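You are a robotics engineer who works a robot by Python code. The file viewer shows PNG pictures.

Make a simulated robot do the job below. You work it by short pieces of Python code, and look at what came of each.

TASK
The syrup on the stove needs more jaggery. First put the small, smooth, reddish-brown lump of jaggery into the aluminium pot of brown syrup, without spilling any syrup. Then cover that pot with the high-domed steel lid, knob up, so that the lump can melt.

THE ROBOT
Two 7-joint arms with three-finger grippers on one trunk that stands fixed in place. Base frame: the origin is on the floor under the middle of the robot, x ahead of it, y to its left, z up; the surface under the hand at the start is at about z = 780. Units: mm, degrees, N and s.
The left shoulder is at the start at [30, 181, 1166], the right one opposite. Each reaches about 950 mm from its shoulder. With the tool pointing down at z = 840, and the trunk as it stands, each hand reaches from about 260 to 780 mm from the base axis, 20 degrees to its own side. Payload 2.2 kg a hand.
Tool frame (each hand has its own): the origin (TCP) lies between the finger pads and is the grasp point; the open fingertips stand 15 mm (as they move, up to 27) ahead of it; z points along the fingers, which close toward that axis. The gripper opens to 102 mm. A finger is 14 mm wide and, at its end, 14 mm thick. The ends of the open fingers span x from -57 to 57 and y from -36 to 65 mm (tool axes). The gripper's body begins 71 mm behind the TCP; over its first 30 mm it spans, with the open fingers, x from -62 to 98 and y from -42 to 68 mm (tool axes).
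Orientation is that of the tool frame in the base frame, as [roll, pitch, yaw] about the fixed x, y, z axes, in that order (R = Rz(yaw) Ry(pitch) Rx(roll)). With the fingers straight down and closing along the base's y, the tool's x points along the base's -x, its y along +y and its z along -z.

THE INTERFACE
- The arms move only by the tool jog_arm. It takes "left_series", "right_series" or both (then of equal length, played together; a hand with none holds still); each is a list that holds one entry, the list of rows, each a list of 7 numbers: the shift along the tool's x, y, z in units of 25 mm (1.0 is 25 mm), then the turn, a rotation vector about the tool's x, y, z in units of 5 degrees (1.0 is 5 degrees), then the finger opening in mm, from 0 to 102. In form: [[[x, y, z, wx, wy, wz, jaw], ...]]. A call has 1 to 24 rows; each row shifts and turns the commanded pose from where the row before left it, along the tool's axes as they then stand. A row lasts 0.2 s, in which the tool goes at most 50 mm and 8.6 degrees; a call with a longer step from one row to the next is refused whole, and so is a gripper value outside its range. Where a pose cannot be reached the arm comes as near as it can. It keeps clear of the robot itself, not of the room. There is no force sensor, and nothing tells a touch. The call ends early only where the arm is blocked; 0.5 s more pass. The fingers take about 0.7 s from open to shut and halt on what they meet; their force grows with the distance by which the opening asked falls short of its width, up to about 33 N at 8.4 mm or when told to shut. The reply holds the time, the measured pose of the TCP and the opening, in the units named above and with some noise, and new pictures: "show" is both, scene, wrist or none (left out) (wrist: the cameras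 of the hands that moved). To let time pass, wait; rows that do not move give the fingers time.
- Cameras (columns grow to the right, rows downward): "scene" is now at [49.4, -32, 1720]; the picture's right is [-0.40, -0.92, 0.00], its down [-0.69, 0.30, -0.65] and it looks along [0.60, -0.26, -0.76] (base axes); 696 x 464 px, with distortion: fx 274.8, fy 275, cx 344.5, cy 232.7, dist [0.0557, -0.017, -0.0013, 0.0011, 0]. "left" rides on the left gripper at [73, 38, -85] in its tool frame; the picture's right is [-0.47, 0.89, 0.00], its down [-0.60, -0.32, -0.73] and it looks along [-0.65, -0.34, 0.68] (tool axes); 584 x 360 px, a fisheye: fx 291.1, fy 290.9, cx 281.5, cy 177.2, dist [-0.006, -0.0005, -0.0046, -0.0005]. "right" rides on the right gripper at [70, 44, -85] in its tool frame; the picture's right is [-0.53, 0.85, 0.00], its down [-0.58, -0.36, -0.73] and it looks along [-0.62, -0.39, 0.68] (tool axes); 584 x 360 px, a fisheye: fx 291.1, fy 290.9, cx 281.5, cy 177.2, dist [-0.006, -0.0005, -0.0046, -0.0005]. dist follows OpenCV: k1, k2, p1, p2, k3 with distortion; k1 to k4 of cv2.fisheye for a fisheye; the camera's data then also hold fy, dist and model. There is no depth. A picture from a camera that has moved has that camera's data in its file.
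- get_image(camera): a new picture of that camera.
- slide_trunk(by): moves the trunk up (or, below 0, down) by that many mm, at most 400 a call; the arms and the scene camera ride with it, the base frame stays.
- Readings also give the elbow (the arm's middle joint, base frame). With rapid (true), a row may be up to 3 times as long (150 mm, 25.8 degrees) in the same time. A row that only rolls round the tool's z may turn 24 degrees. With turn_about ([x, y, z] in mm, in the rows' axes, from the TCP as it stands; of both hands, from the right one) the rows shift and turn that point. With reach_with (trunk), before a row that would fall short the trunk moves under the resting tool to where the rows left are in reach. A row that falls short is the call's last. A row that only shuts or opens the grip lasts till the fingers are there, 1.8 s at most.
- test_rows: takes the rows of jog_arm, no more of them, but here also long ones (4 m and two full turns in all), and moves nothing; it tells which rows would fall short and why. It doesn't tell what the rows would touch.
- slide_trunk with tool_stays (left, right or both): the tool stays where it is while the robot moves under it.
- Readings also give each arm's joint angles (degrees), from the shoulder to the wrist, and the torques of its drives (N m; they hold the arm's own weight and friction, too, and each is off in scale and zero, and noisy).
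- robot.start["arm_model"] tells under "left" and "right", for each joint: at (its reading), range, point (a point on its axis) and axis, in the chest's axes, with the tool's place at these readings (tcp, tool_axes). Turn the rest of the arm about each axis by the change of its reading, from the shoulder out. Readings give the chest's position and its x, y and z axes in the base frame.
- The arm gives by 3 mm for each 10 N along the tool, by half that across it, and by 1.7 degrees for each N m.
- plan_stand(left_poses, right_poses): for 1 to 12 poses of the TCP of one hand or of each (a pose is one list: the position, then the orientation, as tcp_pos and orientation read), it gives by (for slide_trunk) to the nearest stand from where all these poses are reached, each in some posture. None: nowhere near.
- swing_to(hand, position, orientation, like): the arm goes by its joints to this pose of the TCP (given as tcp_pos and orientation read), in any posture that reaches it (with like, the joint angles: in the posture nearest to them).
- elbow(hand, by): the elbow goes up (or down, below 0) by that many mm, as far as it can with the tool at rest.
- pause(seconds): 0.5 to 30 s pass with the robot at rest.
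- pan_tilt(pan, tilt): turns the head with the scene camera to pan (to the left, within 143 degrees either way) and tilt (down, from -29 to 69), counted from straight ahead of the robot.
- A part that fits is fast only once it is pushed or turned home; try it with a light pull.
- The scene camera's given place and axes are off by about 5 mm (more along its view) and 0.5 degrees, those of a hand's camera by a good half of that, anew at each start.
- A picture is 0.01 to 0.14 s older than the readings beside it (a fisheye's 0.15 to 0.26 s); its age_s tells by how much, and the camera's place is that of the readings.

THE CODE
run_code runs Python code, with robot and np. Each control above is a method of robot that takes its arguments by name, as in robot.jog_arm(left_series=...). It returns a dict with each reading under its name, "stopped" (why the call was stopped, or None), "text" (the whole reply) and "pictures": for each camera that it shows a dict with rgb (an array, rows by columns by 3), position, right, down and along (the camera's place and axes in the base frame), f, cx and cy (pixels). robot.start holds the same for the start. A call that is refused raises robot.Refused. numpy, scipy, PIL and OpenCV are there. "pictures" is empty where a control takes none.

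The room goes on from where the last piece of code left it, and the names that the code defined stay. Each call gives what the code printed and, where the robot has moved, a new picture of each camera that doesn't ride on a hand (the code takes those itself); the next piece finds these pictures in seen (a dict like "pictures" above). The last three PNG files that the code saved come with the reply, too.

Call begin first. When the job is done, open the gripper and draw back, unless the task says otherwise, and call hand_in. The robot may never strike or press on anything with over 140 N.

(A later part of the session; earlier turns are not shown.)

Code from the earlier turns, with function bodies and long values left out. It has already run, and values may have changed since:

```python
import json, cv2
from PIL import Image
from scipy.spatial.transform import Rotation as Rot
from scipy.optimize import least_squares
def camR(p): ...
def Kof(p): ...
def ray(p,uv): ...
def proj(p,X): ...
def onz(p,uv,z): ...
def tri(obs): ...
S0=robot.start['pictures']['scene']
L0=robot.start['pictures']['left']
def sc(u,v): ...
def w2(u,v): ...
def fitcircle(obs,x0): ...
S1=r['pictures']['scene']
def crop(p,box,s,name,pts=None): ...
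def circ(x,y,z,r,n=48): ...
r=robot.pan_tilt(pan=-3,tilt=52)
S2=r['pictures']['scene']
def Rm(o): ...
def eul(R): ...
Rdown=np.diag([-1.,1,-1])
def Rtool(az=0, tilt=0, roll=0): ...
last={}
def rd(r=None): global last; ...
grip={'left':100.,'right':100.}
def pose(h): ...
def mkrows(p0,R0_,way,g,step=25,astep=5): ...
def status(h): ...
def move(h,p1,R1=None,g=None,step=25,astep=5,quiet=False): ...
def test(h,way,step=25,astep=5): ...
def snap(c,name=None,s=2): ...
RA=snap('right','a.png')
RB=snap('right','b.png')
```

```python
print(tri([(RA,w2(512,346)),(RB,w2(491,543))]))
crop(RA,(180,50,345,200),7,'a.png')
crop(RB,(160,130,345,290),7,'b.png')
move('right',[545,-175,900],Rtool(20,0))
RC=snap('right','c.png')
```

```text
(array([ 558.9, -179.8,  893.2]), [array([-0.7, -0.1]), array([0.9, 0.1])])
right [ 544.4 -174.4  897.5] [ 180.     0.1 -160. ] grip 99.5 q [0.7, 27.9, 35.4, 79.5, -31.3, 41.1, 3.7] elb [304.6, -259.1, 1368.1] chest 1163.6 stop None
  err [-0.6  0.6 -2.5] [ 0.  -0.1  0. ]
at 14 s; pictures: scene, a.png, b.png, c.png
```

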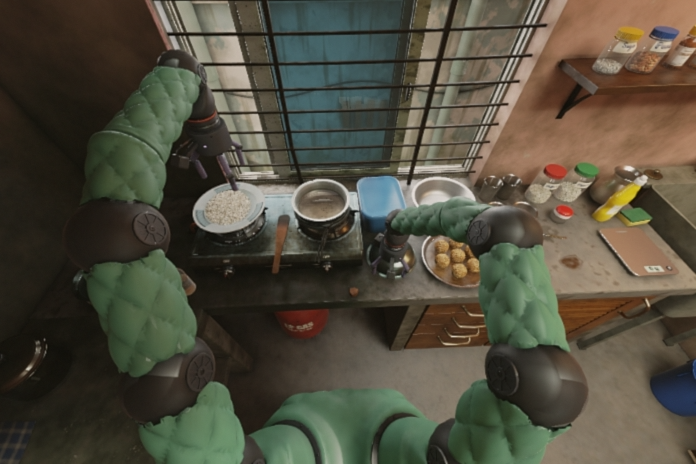

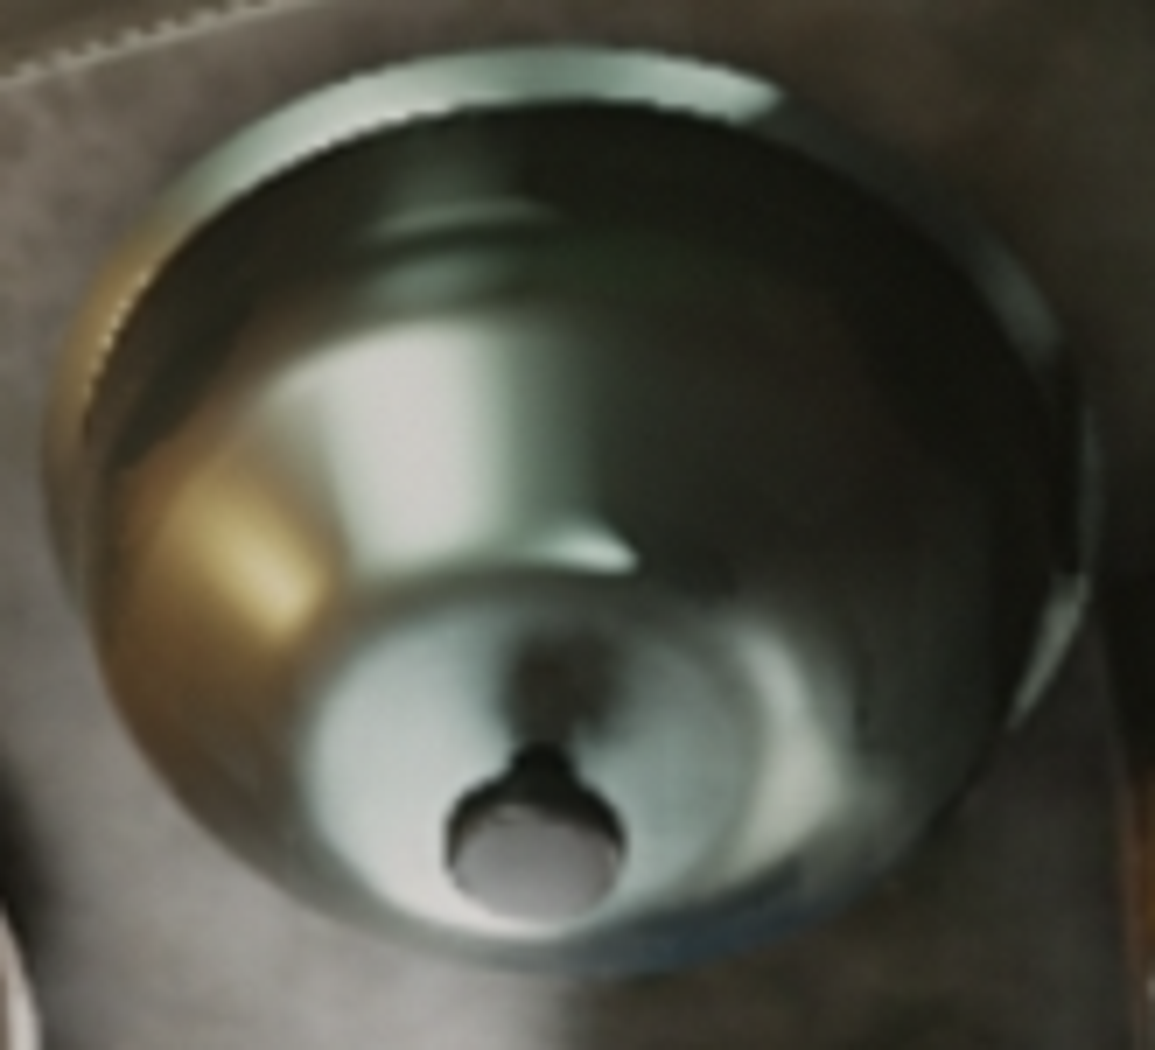

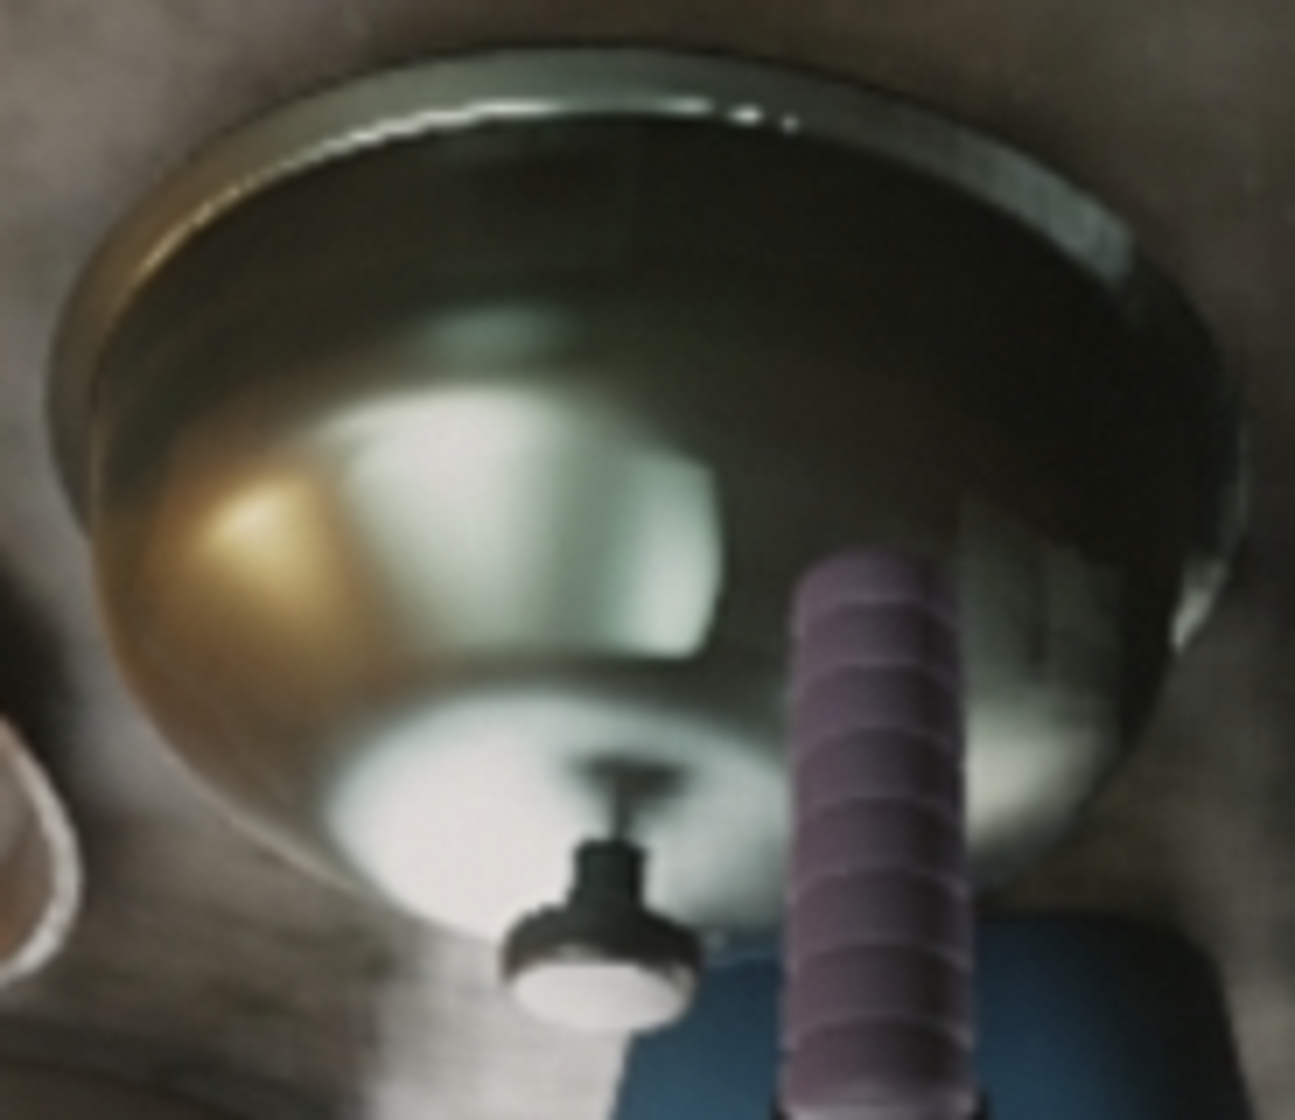

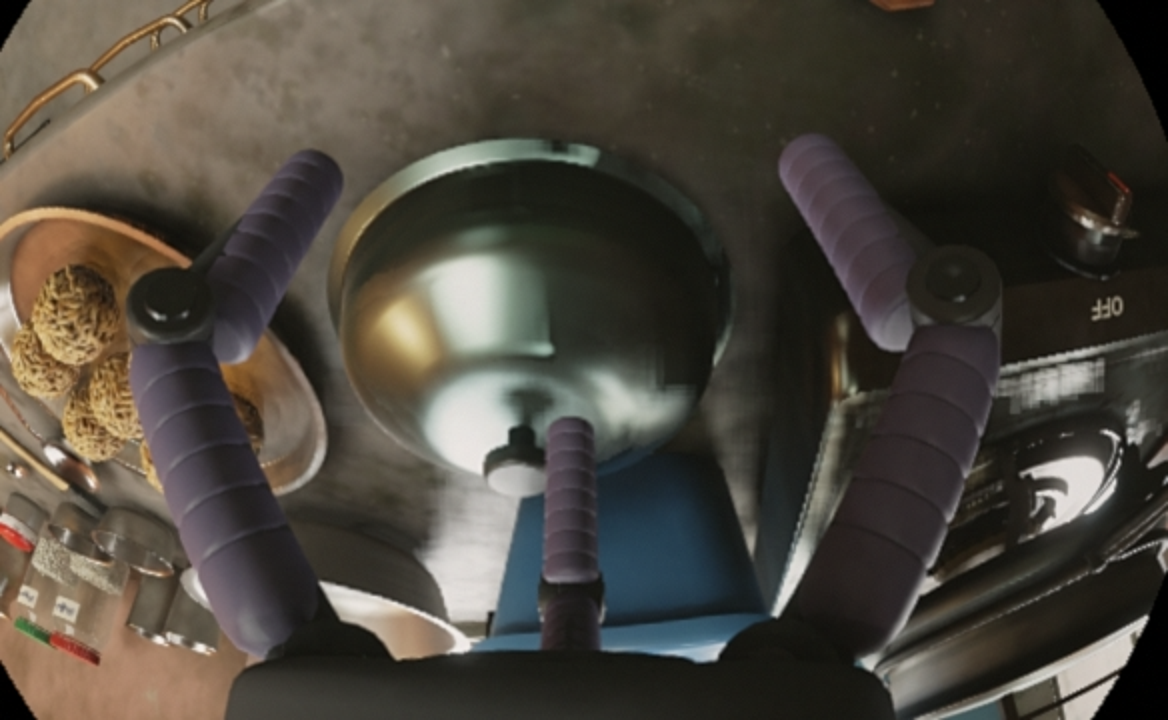

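```python
move('right',[520,-163,900],Rtool(20,0),step=10)
RD=snap('right','a.png')
move('right',[520,-163,980],Rtool(20,0))
RE=snap('right','b.png')
move('right',[450,-250,1050],Rtool(20,0))
RF=snap('right')
S3=snap('scene')
a=np.hstack([S2['rgb'][160:320,290:500],S3['rgb'][160:320,290:500]])
Image.fromarray(a).resize((a.shape[1]*4,a.shape[0]*4),Image.BICUBIC).save('c.png')
```

```text
right [ 520.6 -163.2  900.4] [ 180.    0. -160.] grip 99.5 q [-0.6, 24.1, 37.7, 83.6, -32.7, 39.2, 7.0] elb [290.0, -256.2, 1378.4] chest 1163.6 stop None
  err [ 0.6 -0.2  0.4] [0. 0. 0.]
right [ 521.  -163.4  980.9] [ 180.    0. -160.] grip 99.5 q [-3.7, 17.5, 33.7, 86.4, -27.7, 47.2, 3.5] elb [251.6, -256.9, 1422.3] chest 1163.6 stop None
  err [ 1.  -0.4  0.9] [0. 0. 0.]
right [ 449.8 -251.5 1050.1] [ 179.7    0.  -160. ] grip 99.5 q [3.8, 0.0, 31.1, 99.4, -25.9, 51.0, -7.0] elb [158.8, -301.8, 1471.6] chest 1163.6 stop None
  err [-0.2 -1.5  0.1] [0.3 0.1 0. ]
at 18 s; pictures: scene, a.png, b.png, c.png
```

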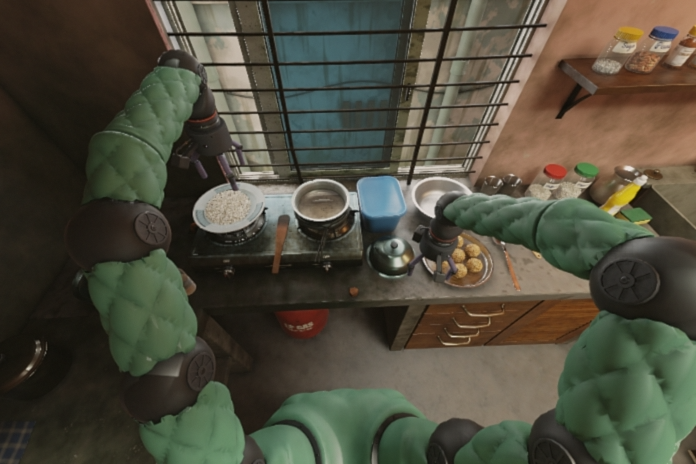

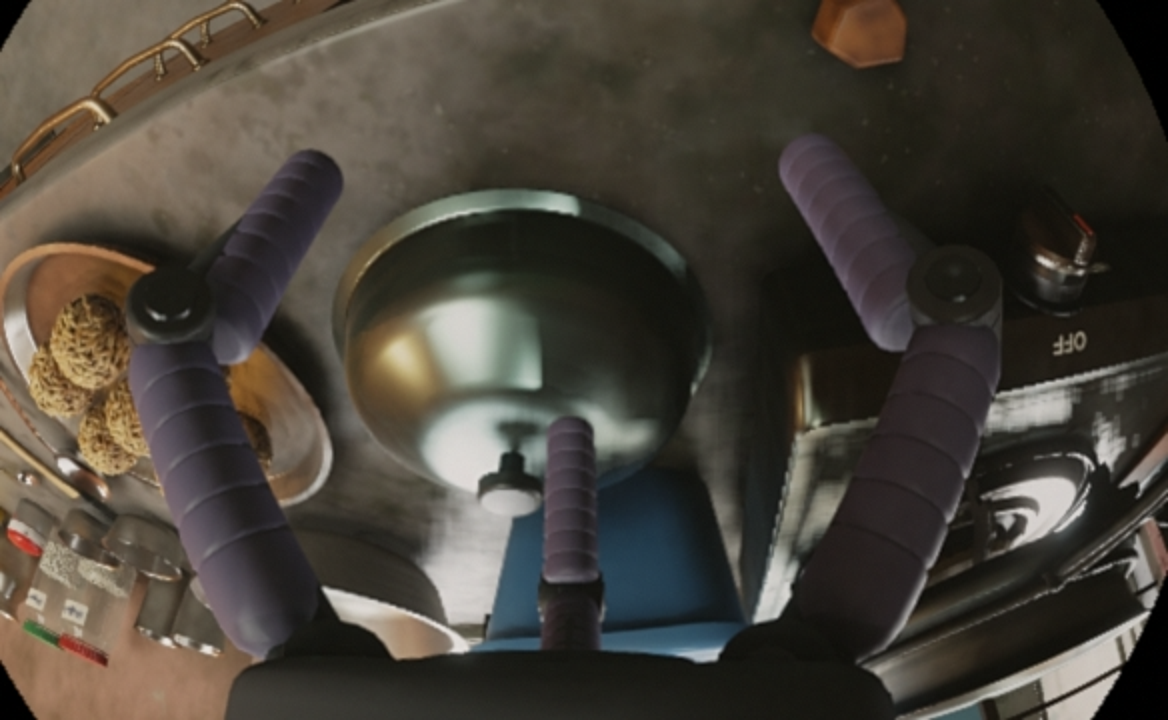

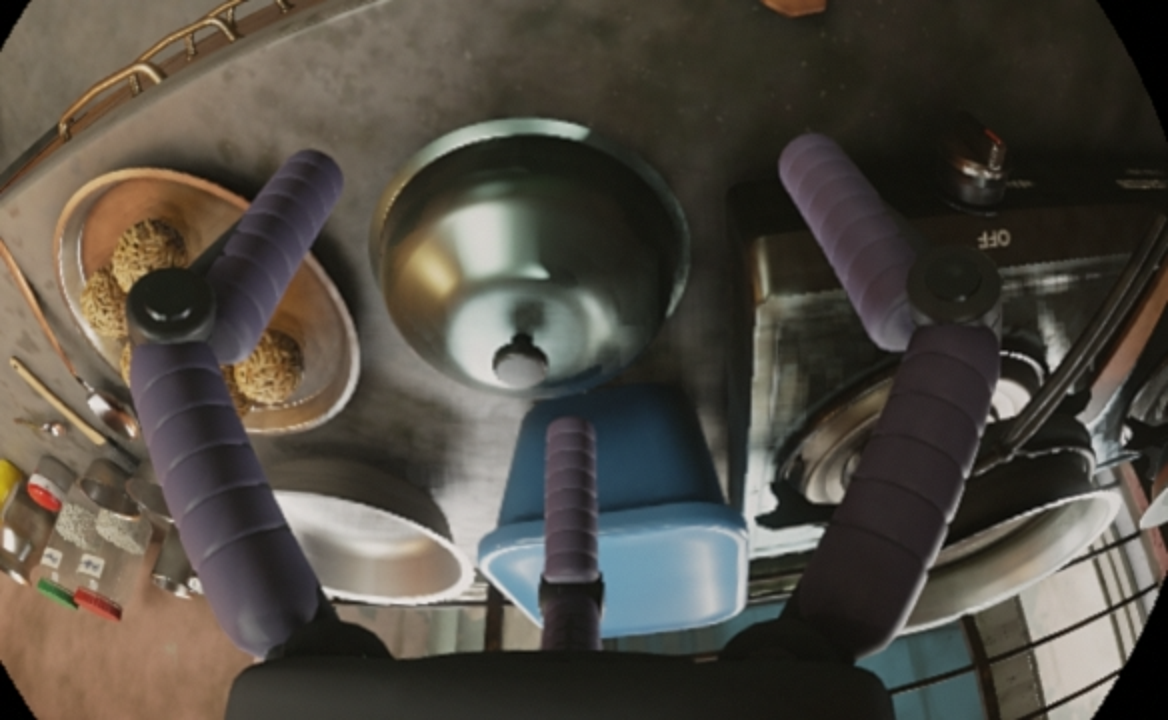

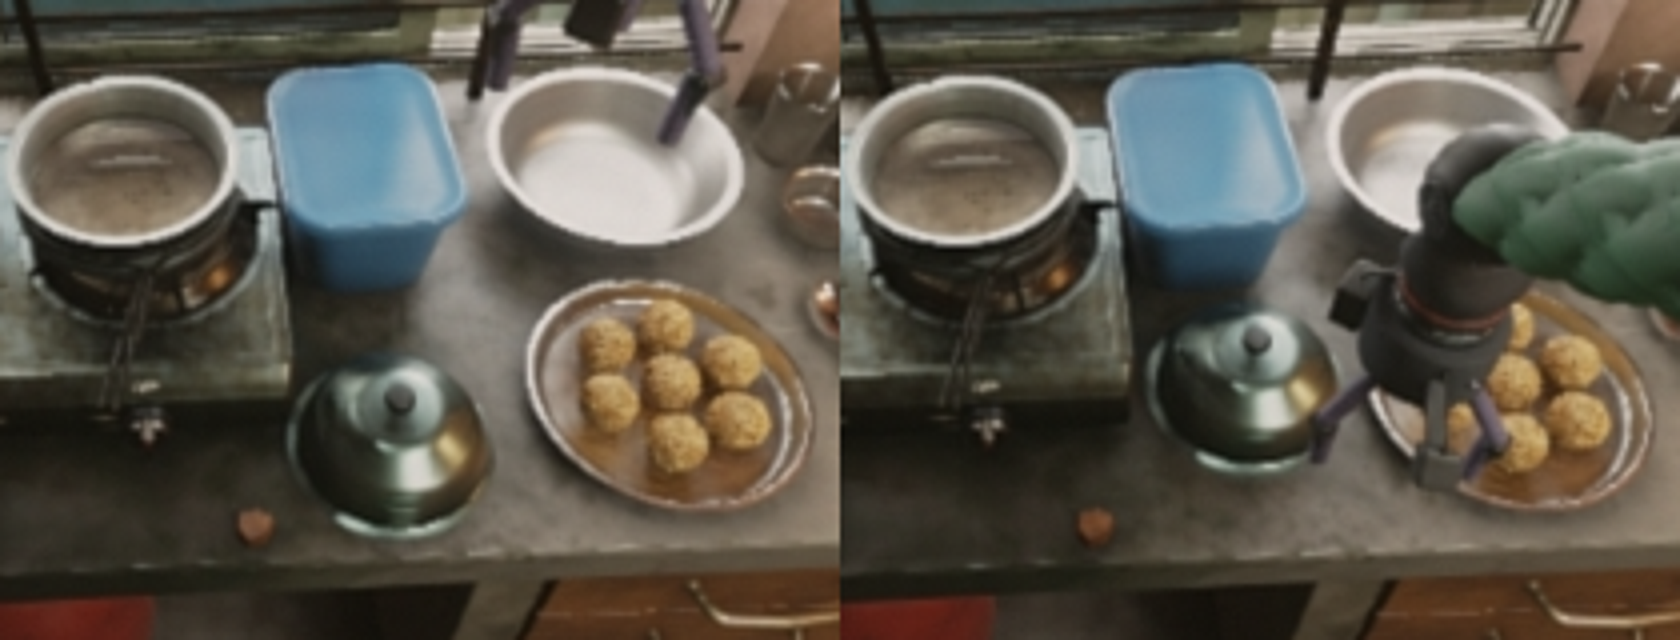

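```python
for n,p in dict(RA=RA,RB=RB,RC=RC,RD=RD,RE=RE,RF=RF,S3=S3,S0=S0,S1=S1,L0=L0).items(): print(n,p['position'],np.round(p['along'],3).tolist(),p['age_s'])
k3=((1258-840+.5)/4-.5+290,(340+.5)/4-.5+160)
print(tri([(RD,w2(509,502)),(RE,w2(521,371))]))
print(tri([(RC,w2(516,478)),(RE,w2(521,371))]))
print(tri([(RC,w2(516,478)),(RD,w2(509,502)),(RE,w2(521,371)),(S3,k3)]))
k2=((400+.5)/4-.5+290,(399+.5)/4-.5+160)
print(tri([(RA,w2(512,346)),(RB,w2(491,543)),(S2,k2),(S0,sc(785,507))]))
X=np.array([[558.9,-179.8,893.2]])
print(proj(L0,X)*2,proj(S0,X),sc(785,507))
crop(L0,(50,10,150,130),8,'a.png',X)
Image.fromarray(RF['rgb']).resize((1168,720),Image.BICUBIC).save('b.png')
```

```text
RA [ 369.3 -112.6 1084.9] [0.715, -0.156, -0.681] 0.218
RB [ 367.8 -111.1  983.9] [0.716, -0.156, -0.681] 0.205
RC [ 464.2 -155.6  982.5] [0.715, -0.155, -0.682] 0.212
RD [ 439.8 -144.6  985.6] [0.714, -0.155, -0.683] 0.194
RE [ 439.8 -145.5 1065.5] [0.713, -0.155, -0.683] 0.208
RF [ 368.6 -234.1 1133.4] [0.713, -0.154, -0.684] 0.205
S3 [  52.8   -4.  1716. ] [0.613, -0.032, -0.789] 0.023
S0 [  49.4  -32.  1720. ] [0.598, -0.262, -0.758] 0.045
S1 [  55.3   -0.1 1718.8] [0.641, -0.001, -0.768] 0.046
L0 [ 554.3  316.9 1338.7] [0.647, -0.34, -0.682] 0.231
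(array([ 663.3, -218. ,  858.4]), [array([0.5, 0. ]), array([-0.5, -0. ])])
(array([ 662.6, -218.1,  858.9]), [array([0.9, 0. ]), array([-0.7, -0. ])])
(array([ 648.5, -216. ,  867.8]), [array([-2.1,  0.4]), array([-2.7,  1.4]), array([-2.9, -2.8]), array([-1.8, -0.7])])
(array([ 568.4, -186.8,  886.6]), [array([-4.4,  2.7]), array([-3.2, -1.9]), array([-1.1,  0.3]), array([-0.9,  0. ])])
[[141.7 196.2]] [[324.8 272.8]] (326.6, 271.0)
at 18 s; pictures: a.png, b.png
```

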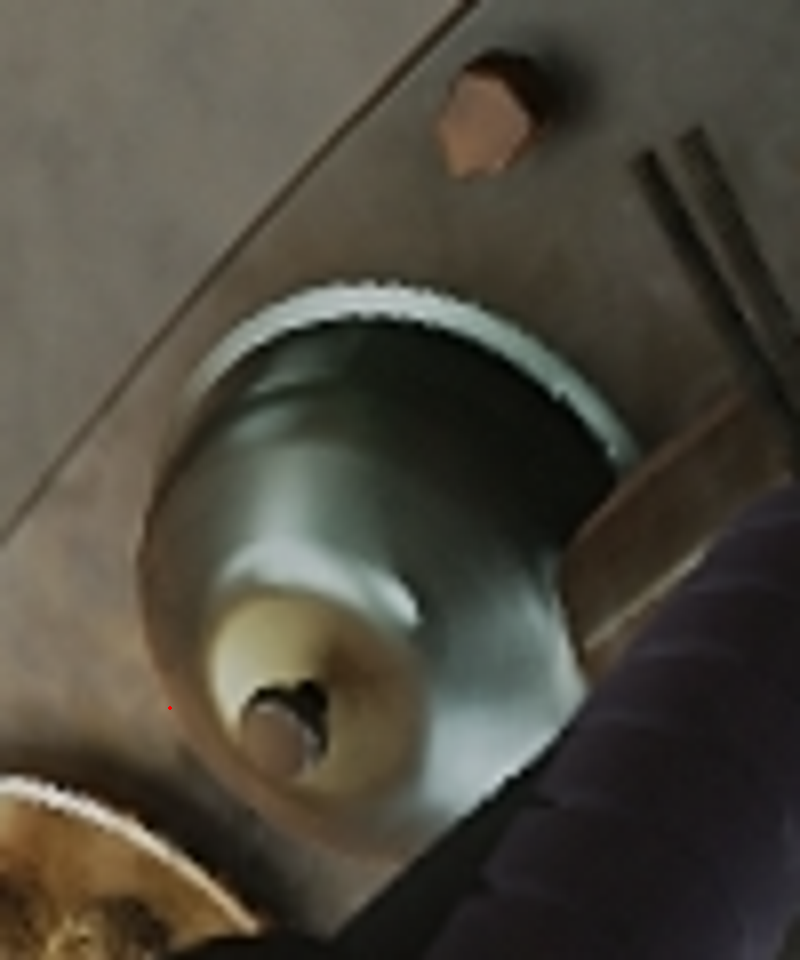

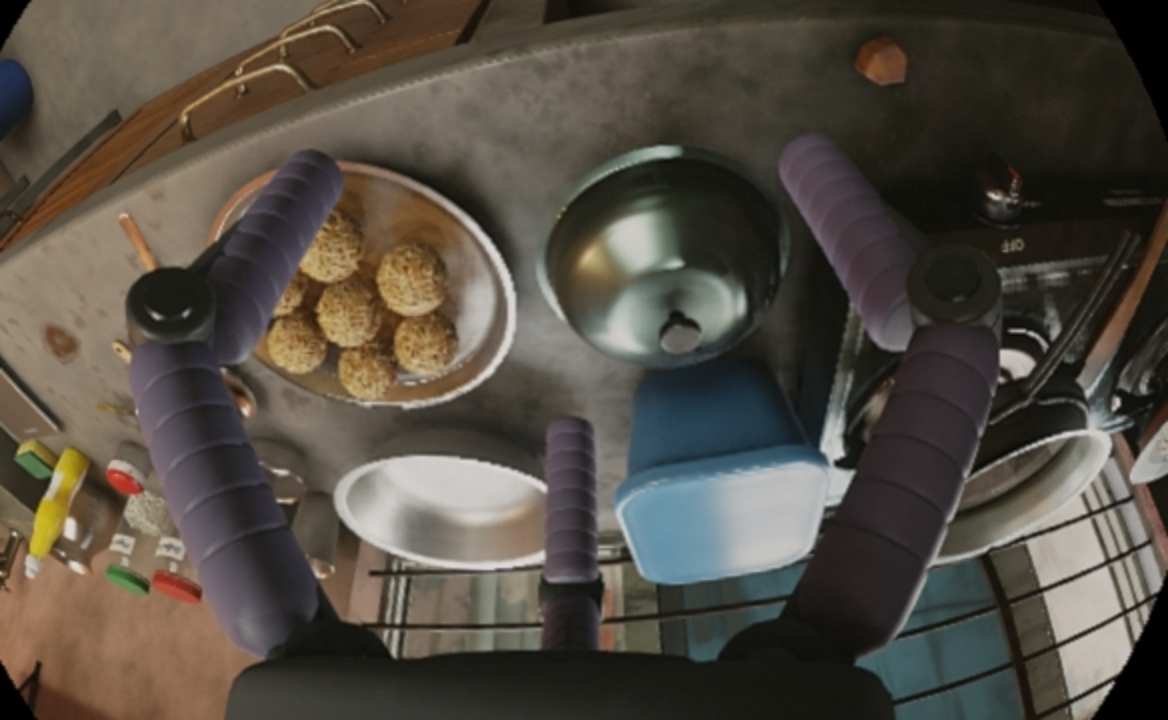

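```python
rd(robot.pause(seconds=3))
RG=snap('right');S4=snap('scene')
print(tri([(RC,w2(516,478)),(RD,w2(509,502)),(RE,w2(521,371)),(RF,w2(680,338))]))
print(tri([(RE,w2(521,371)),(RF,w2(680,338))]))
print('lump',tri([(RA,w2(728,102)),(RF,w2(881,62)),(L0,w2(222,48)),(S0,sc(652,720))]))
print('lump',tri([(RA,w2(728,102)),(RF,w2(881,62))]))
p,R=pose('right')
tips=np.array([[0,58,15],[50,-29,15],[-50,-29,15],[0,0,0]])@R.T+p
crop(S4,(340,200,480,310),8,'a.png',np.vstack([tips,[[663,-218,858]],circ(663,-218,775,100)]))
a=np.hstack([RF['rgb'][0:200,240:480],RG['rgb'][0:200,240:480]])
Image.fromarray(a).resize((a.shape[1]*3,a.shape[0]*3),Image.BICUBIC).save('c.png')
```

```text
(array([ 653.4, -215.4,  864.2]), [array([ 0.6, -0.4]), array([-0.2,  0.3]), array([-0.8, -2.4]), array([0.4, 1.9])])
(array([ 654.3, -215.3,  863.3]), [array([-0.5, -2.4]), array([0.4, 1.9])])
lump (array([500.8, -53.1, 789.5]), [array([-2.9, -0.5]), array([-0.2, -0.3]), array([-0.5,  0.3]), array([-1.3,  0.1])])
lump (array([504.7, -48.5, 781.8]), [array([-0.2, -0.4]), array([0.1, 0.4])])
at 21 s; pictures: scene, a.png, c.png
```

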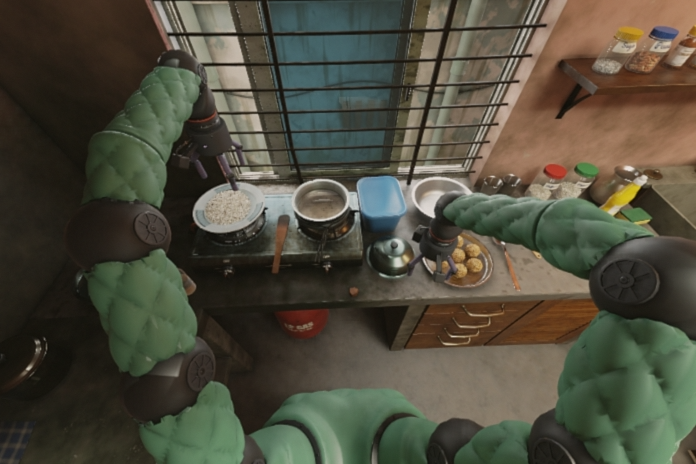

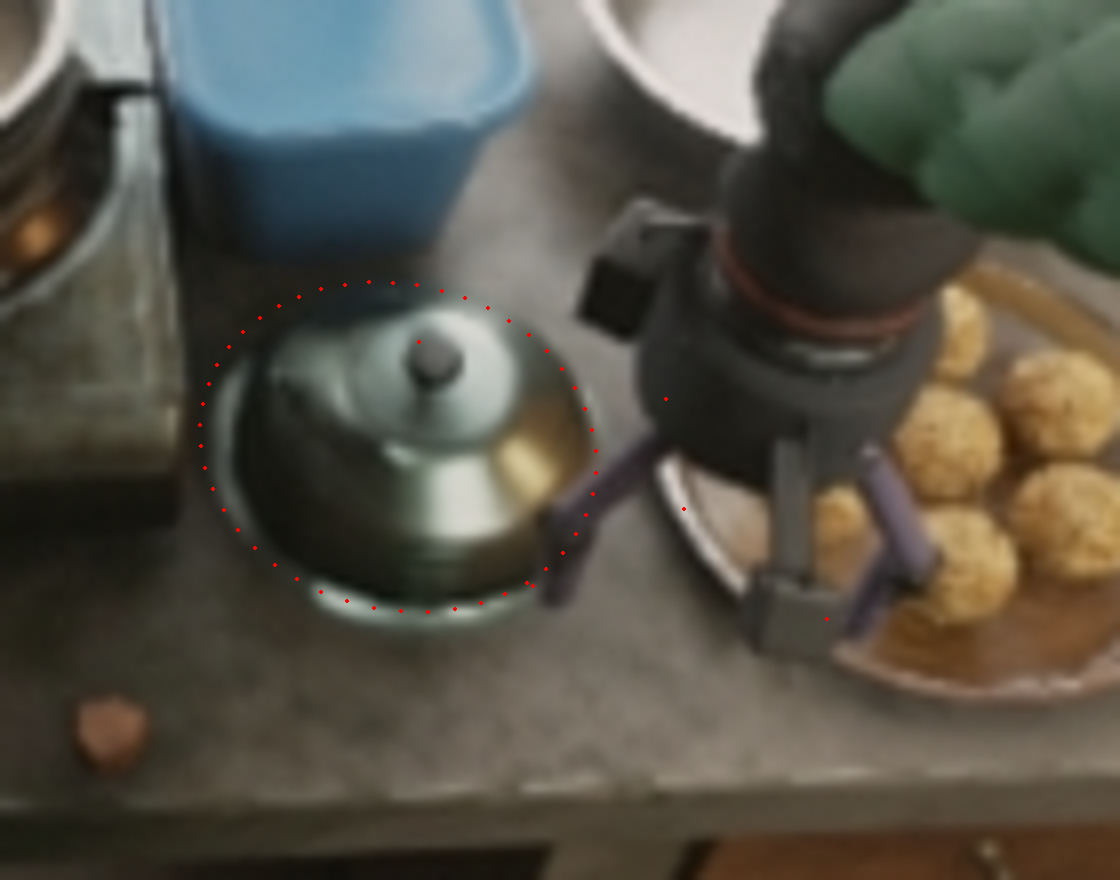

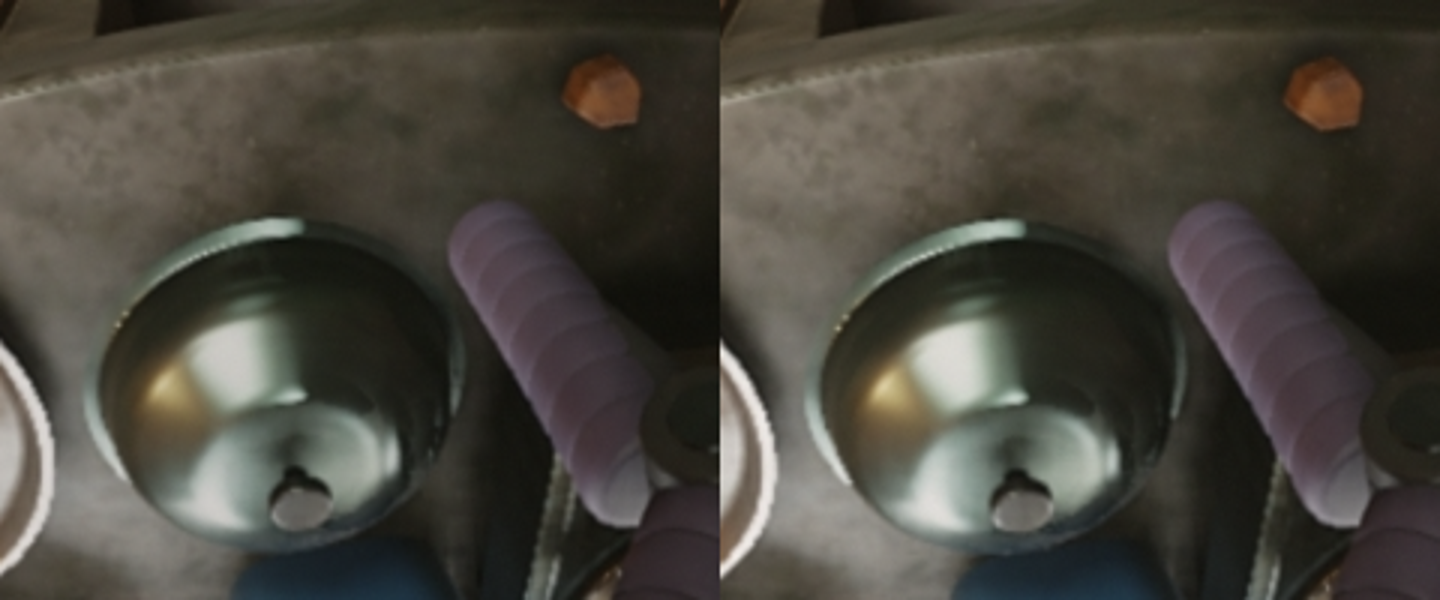

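```python
V={'left':[],'right':[]}
def view(h,name=None):
    rd(robot.pause(seconds=0.6))
    q=snap(h,name); q=dict(q); q['tcp']=pose(h); V[h].append(q); return q
def sheet(ps,name,cols=3,s=1):
    ims=[p['rgb'] for p in ps]
    while len(ims)%cols: ims.append(np.zeros_like(ims[0]))
    a=np.vstack([np.hstack(ims[i:i+cols]) for i in range(0,len(ims),cols)])
    Image.fromarray(a).resize((int(a.shape[1]*s),int(a.shape[0]*s)),Image.BICUBIC).save(name)
view('right')
for p,R in [([560,-280,1080],Rtool(60,0)),([650,-200,1100],Rtool(85,0)),([620,-60,1120],Rtool(55,0)),([480,-80,1080],Rtool(20,-10)),([540,-150,1060],Rtool(-10,-10)),([480,-330,1080],Rtool(70,-10))]:
    t=test('right',[(p,R)])
    if 'every row' not in t: print(p,t); continue
    move('right',p,R,step=35,astep=7); view('right')
sheet(V['right'],'a.png')
```

```text
right [ 559.9 -278.1 1077.7] [-179.9   -0.1 -120.1] grip 99.5 q [4.5, 18.0, 20.9, 79.4, -23.0, 61.8, -53.5] elb [234.2, -301.2, 1442.2] chest 1163.6 stop None
  err [-0.1  1.9 -2.3] [-0.1 -0.  -0.1]
right [ 649.5 -199.4 1101.1] [179.9   0.2 -95. ] grip 99.5 q [-3.8, 36.5, 13.0, 60.0, -20.9, 72.9, -74.7] elb [309.8, -248.7, 1403.4] chest 1163.6 stop None
  err [-0.5  0.6  1.1] [0.2 0.1 0. ]
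right [ 620.7  -60.3 1121.3] [-179.6   -0.4 -125. ] grip 99.5 q [-17.0, 35.8, 16.2, 61.6, -20.6, 73.5, -30.8] elb [299.1, -187.3, 1418.4] chest 1164.9 stop None
  err [ 0.7 -0.3  1.3] [-0.6 -0.1  0. ]
right [ 482.6  -78.9 1077.8] [ 179.9  -10.  -159.9] grip 99.5 q [-17.8, 18.3, 27.3, 83.8, -20.3, 68.6, 9.8] elb [238.5, -214.2, 1451.9] chest 1164.9 stop None
  err [ 2.6  1.1 -2.2] [0.1 0.  0.1]
right [ 540.3 -152.  1058.9] [179.8 -10.2 170.1] grip 99.5 q [-6.5, 23.5, 24.9, 75.4, -17.7, 69.3, 26.3] elb [270.3, -246.5, 1428.1] chest 1164.9 stop None
  err [ 0.3 -2.  -1.1] [0.2 0.2 0.1]
right [ 477.7 -327.8 1079.6] [ 179.9   -9.9 -110. ] grip 99.5 q [6.8, 6.9, 23.4, 92.8, -34.1, 61.5, -58.4] elb [178.3, -310.9, 1467.4] chest 1165.0 stop None
  err [-2.3  2.2 -0.4] [ 0.1  0.1 -0. ]
at 37 s; pictures: scene, a.png
```

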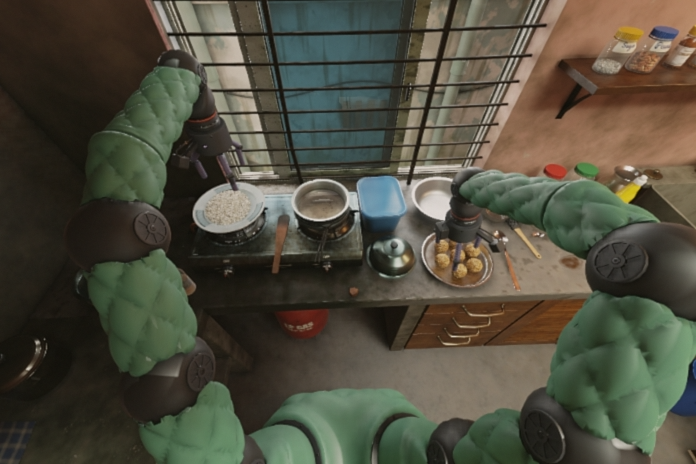

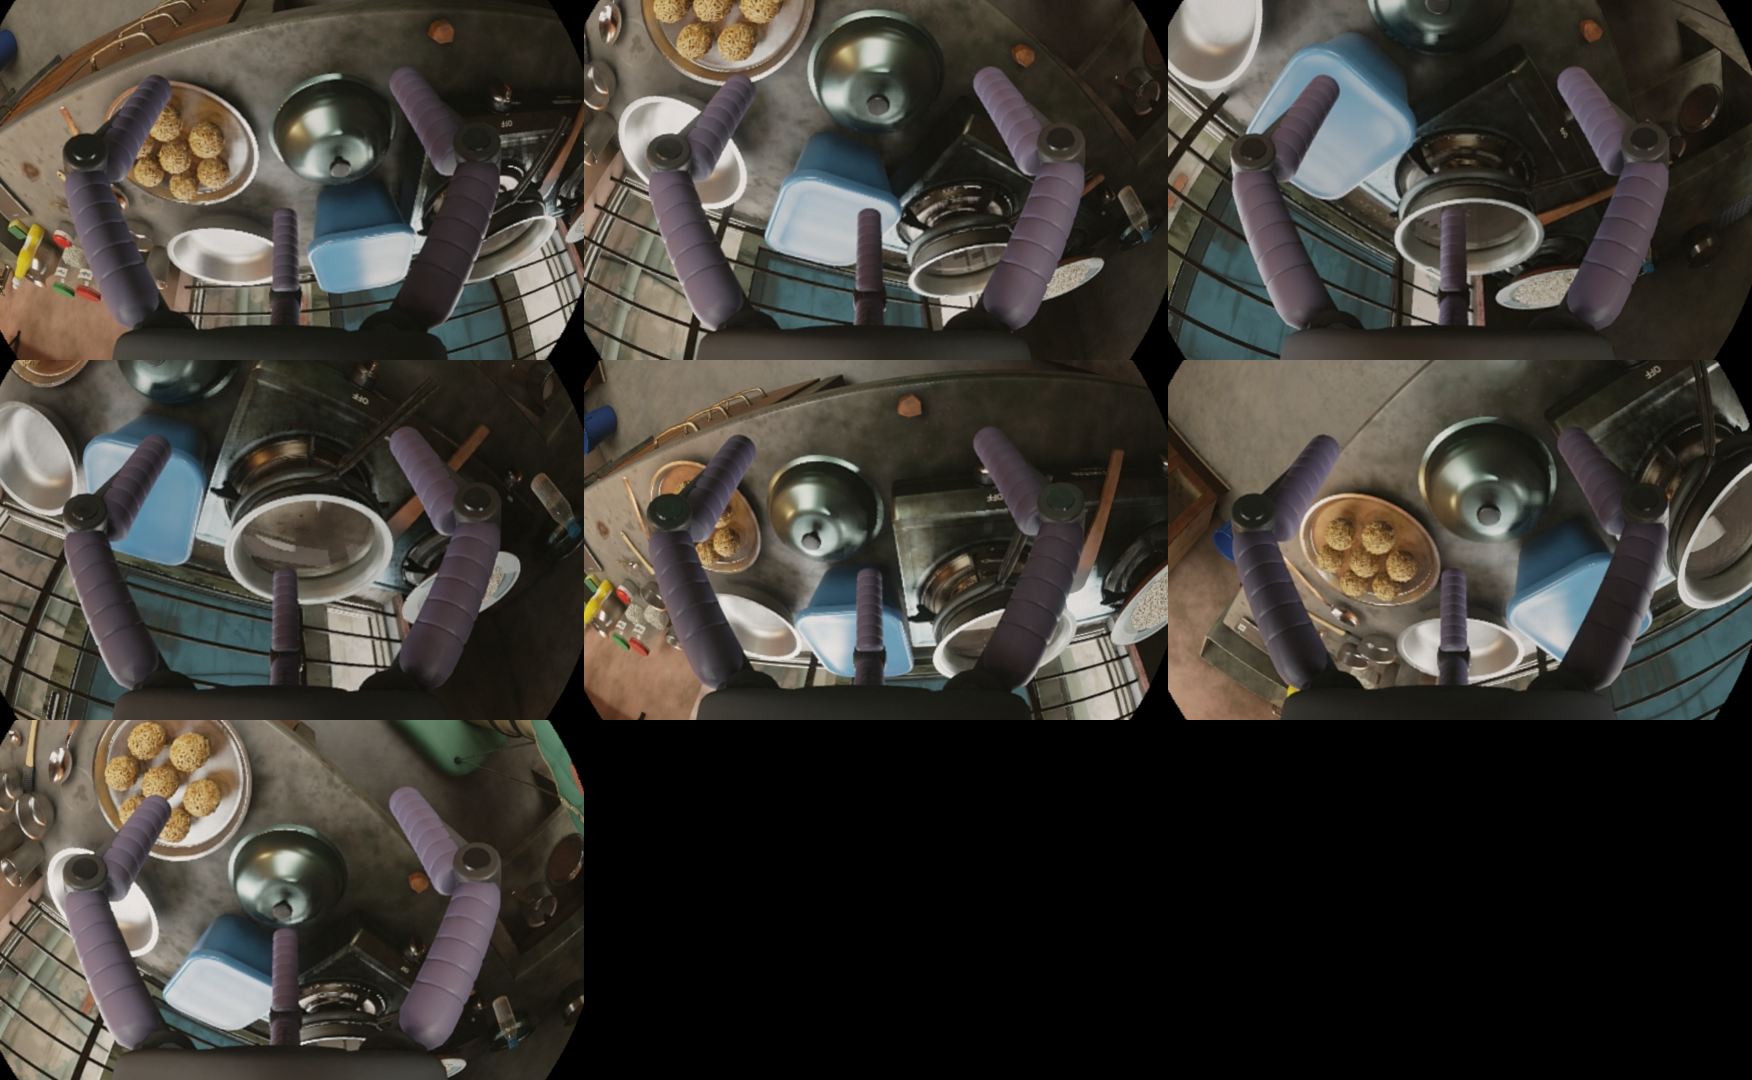

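```python
move('right',[430,-430,1150],Rtool(30,0),step=35,astep=7)
view('left')
for p,R in [([660,200,1130],Rtool(-10,0)),([680,90,1130],Rtool(20,0)),([600,30,1130],Rtool(-20,-5)),([480,0,1080],Rtool(0,-10)),([560,-100,1100],Rtool(-20,0)),([700,130,1130],Rtool(-50,5)),([780,80,1150],Rtool(-9,28,80)),([790,60,1130],Rtool(-9,30,148))]:
    t=test('left',[(p,R)])
    if 'every row' not in t: print(p,t); continue
    move('left',p,R,step=35,astep=7); view('left')
sheet(V['left'],'a.png')
```

```text
right [ 429.4 -431.3 1148.5] [-180.     0.2 -150.2] grip 99.5 q [22.2, -1.5, 18.1, 91.0, -20.2, 65.6, -44.8] elb [111.0, -332.4, 1487.9] chest 1165.0 stop None
  err [-0.6 -1.3 -1.5] [ 0.1 -0.2 -0.2]
left [ 658.9  199.5 1132.4] [179.7   0.3 170.2] grip 100.0 q [-4.6, 41.5, 3.1, 60.7, -20.8, 76.8, -0.2] elb [311.7, 243.2, 1407.9] chest 1164.2 stop None
  err [-1.1 -0.5  2.4] [ 0.2 -0.3  0.2]
left [ 678.4   91.  1130.7] [-179.7   -0.3 -160. ] grip 100.0 q [-13.1, 51.0, 2.1, 50.4, -19.4, 81.4, 36.9] elb [341.0, 182.9, 1379.0] chest 1164.2 stop None
  err [-1.6  1.   0.7] [-0.4  0.2  0. ]
left [ 601.1   29.5 1128.6] [179.6  -4.9 159.9] grip 100.0 q [-20.1, 41.6, 7.4, 65.0, -19.4, 78.9, 6.6] elb [302.4, 170.6, 1420.1] chest 1165.1 stop None
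  err [ 1.1 -0.5 -1.4] [ 0.3 -0.2 -0.1]
left [ 477.8    1.7 1080.9] [ 179.9  -10.2 -179.8] grip 100.0 q [-23.9, 27.5, 17.6, 85.9, -14.9, 67.5, 33.8] elb [257.7, 181.2, 1450.3] chest 1165.1 stop None
  err [-2.2  1.7  0.9] [0.1 0.2 0.2]
left [ 557.8 -100.4 1101.8] [-179.9    0.   159.8] grip 100.0 q [-31.2, 42.8, 12.1, 67.2, -18.2, 69.3, 19.2] elb [287.3, 106.5, 1419.1] chest 1165.1 stop None
  err [-2.2 -0.4  1.8] [-0.1  0.  -0.2]
left [ 701.1  131.8 1131.5] [-179.9    5.2  130.4] grip 100.0 q [-8.4, 50.3, 1.6, 49.6, -16.8, 77.7, -38.4] elb [341.7, 209.2, 1376.2] chest 1165.1 stop None
  err [1.1 1.8 1.5] [-0.2 -0.1  0.4]
left [ 780.3   78.9 1146.4] [152.4   4.7  89.5] grip 100.0 q [-12.5, 48.6, 4.7, 52.6, -24.6, 51.4, -70.1] elb [334.3, 186.8, 1381.4] chest 1165.1 stop None
  err [ 0.3 -1.1 -3.6] [-0.   0.  -0.4]
left [ 790.9   58.8 1131.9] [162.9 -25.3  26.8] grip 100.0 q [-13.5, 51.2, 3.6, 53.6, -26.7, 47.6, -134.9] elb [342.7, 174.8, 1373.5] chest 1164.4 stop None
  err [ 0.9 -1.2  1.9] [ 0.  -0.2 -0. ]
at 59 s; pictures: scene, a.png
```

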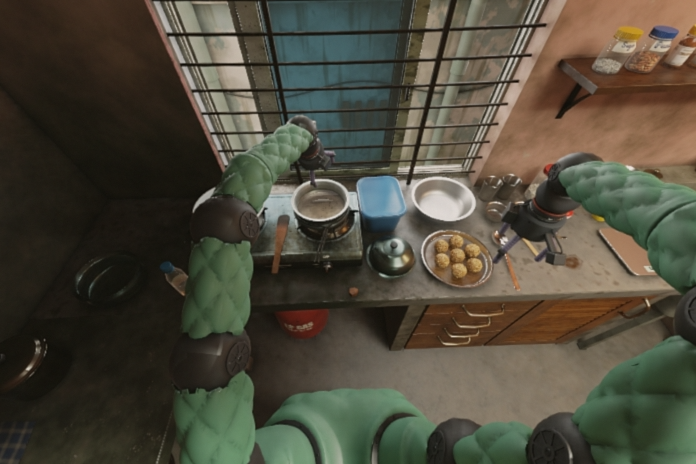

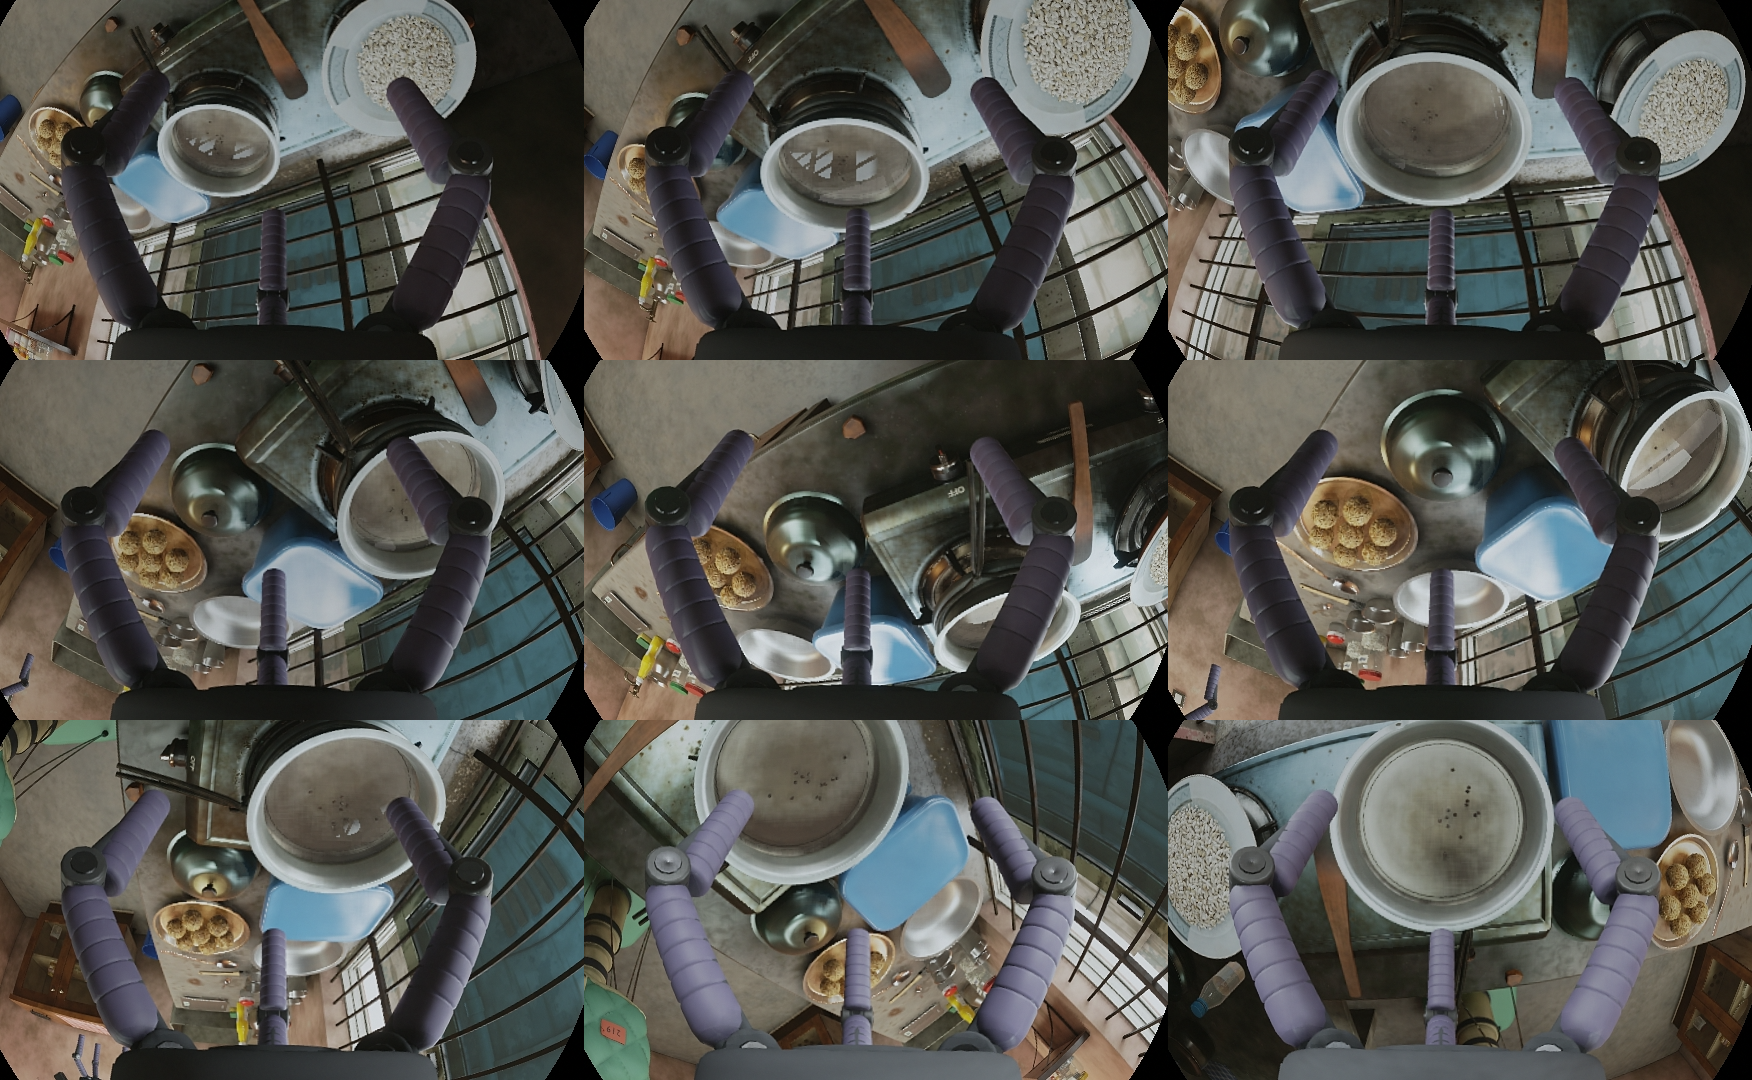

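```python
sift=cv2.SIFT_create(nfeatures=3000,contrastThreshold=0.02)
def handmask(h):
    m=np.full((360,584),255,np.uint8)
    polys=[[(135,75),(172,68),(176,95),(130,180),(112,185),(165,300),(200,318),(110,340),(55,160),(62,128),(100,122)],
           [(385,62),(420,62),(470,118),(505,130),(505,200),(440,335),(355,330),(395,285),(435,180),(385,90)],
           [(255,203),(303,203),(307,330),(252,330)],[(100,318),(460,318),(460,360),(100,360)]]
    for p in polys: cv2.fillPoly(m,[np.array(p)],0)
    return cv2.erode(m,np.ones((7,7),np.uint8))
HM=handmask('left')
def feats(p):
    g=cv2.cvtColor(p['rgb'],cv2.COLOR_RGB2GRAY); g=cv2.createCLAHE(2.0,(4,4)).apply(g)
    g=cv2.resize(g,None,fx=2,fy=2,interpolation=cv2.INTER_CUBIC)
    k,d=sift.detectAndCompute(g,cv2.resize(HM,None,fx=2,fy=2,interpolation=cv2.INTER_NEAREST))
    uv=(np.array([x.pt for x in k])-0.25+.5)/2-.5
    d=np.sqrt(d/(d.sum(1,keepdims=True)+1e-6)); return uv,d.astype(np.float32)
views=[(h,p) for h in V for p in V[h]]
F=[feats(p) for h,p in views]
def epi(c1,d1,c2,d2):
    b=c2-c1; b=b/np.linalg.norm(b)
    n1=np.cross(b,d1); n2=np.cross(b,d2)
    e=np.sum(n1*d2,1); return e/np.sqrt((n1**2).sum(1)+(n2**2).sum(1))*291
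M=[]
bf=cv2.BFMatcher()
for i in range(len(views)):
    for j in range(i+1,len(views)):
        m=[a for a,b in bf.knnMatch(F[i][1],F[j][1],k=2) if a.distance<0.75*b.distance]
        if len(m)<3: continue
        u1=F[i][0][[a.queryIdx for a in m]];u2=F[j][0][[a.trainIdx for a in m]]
        e=epi(views[i][1]['position'],ray(views[i][1],u1),views[j][1]['position'],ray(views[j][1],u2))
        ok=np.abs(e)<7
        if ok.sum()>=6: M.append((i,j,u1[ok],u2[ok]))
print(len(M),sum(len(m[2]) for m in M))
def corr(p,x):
    q=dict(p);R=camR(p); q['position']=p['position']+R@x[:3]; R=R@Rot.from_rotvec(np.radians(x[3:6])).as_matrix()
    q['right'],q['down'],q['along']=R.T; return q
MC=[(i,j,ray(views[i][1],a)@camR(views[i][1]),ray(views[j][1],b)@camR(views[j][1])) for i,j,a,b in M]
def cams(x):
    out=[]
    for n,(h,p) in enumerate(views):
        c=x[:6] if h=='left' else x[6:12]
        if len(x)>12: c=c+x[12+6*n:18+6*n]
        out.append(corr(p,c))
    return out
def res(x):
    C=cams(x); Rs=[camR(c) for c in C]
    r=[epi(C[i]['position'],a@Rs[i].T,C[j]['position'],b@Rs[j].T) for i,j,a,b in MC]
    r=np.concatenate(r); r=np.sign(r)*np.sqrt(np.log1p((r/0.5)**2))
    pr=[x[:12]/np.tile([3,3,3,.3,.3,.3],2)]
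    if len(x)>12: pr.append(x[12:]/np.tile([.4,.4,.4,.06,.06,.06],len(views)))
    return np.concatenate([r]+pr)
def rawres(x):
    C=cams(x); Rs=[camR(c) for c in C]
    return np.concatenate([epi(C[i]['position'],a@Rs[i].T,C[j]['position'],b@Rs[j].T) for i,j,a,b in MC])
np.set_printoptions(precision=2)
print(np.median(np.abs(rawres(np.zeros(12)))))
s=least_squares(res,np.zeros(12)); print(s.x,np.median(np.abs(rawres(s.x))))
s2=least_squares(res,np.r_[s.x,np.zeros(6*len(views))],max_nfev=15); print(s2.x[:12],np.median(np.abs(rawres(s2.x))))
print(s2.x[12:].reshape(-1,6))
```

```text
60 1366
0.587584734010901
[ 1.52 -1.41  1.01 -0.08  0.05  0.15  0.6  -1.1   1.55 -0.09 -0.01 -0.32] 0.3667828312288566
[ 2.16 -0.31 -0.32 -0.17 -0.01  0.22  1.68  0.67 -0.51 -0.06 -0.1  -0.35] 0.2549749382295983
[[-0.31  0.05 -0.11 -0.   -0.09  0.02]
 [ 0.15  0.15  0.17 -0.03  0.03  0.01]
 [-0.09  0.39 -0.09 -0.05 -0.01  0.  ]
 [ 0.01 -0.38  0.07  0.06 -0.02  0.02]
 [ 0.11 -0.38 -0.14  0.04 -0.01 -0.06]
 [-0.04  0.34  0.13 -0.01  0.03  0.05]
 [ 0.2  -0.44 -0.25 -0.    0.06 -0.06]
 [-0.11  0.27  0.3  -0.03 -0.01  0.03]
 [ 0.11  0.   -0.08  0.01  0.01 -0.01]
 [ 0.02  0.38  0.38  0.02  0.01  0.02]
 [-0.34 -0.02 -0.27  0.1  -0.01  0.02]
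 [ 0.06 -0.18  0.18  0.02  0.   -0.01]
 [-0.03  0.24 -0.26 -0.07  0.02 -0.02]
 [ 0.34 -0.17  0.19  0.01  0.02  0.01]
 [-0.11 -0.27 -0.3  -0.   -0.06 -0.03]
 [ 0.09  0.03  0.07 -0.07  0.01 -0.  ]]
at 59 s; pictures: none, as the robot has not moved
```

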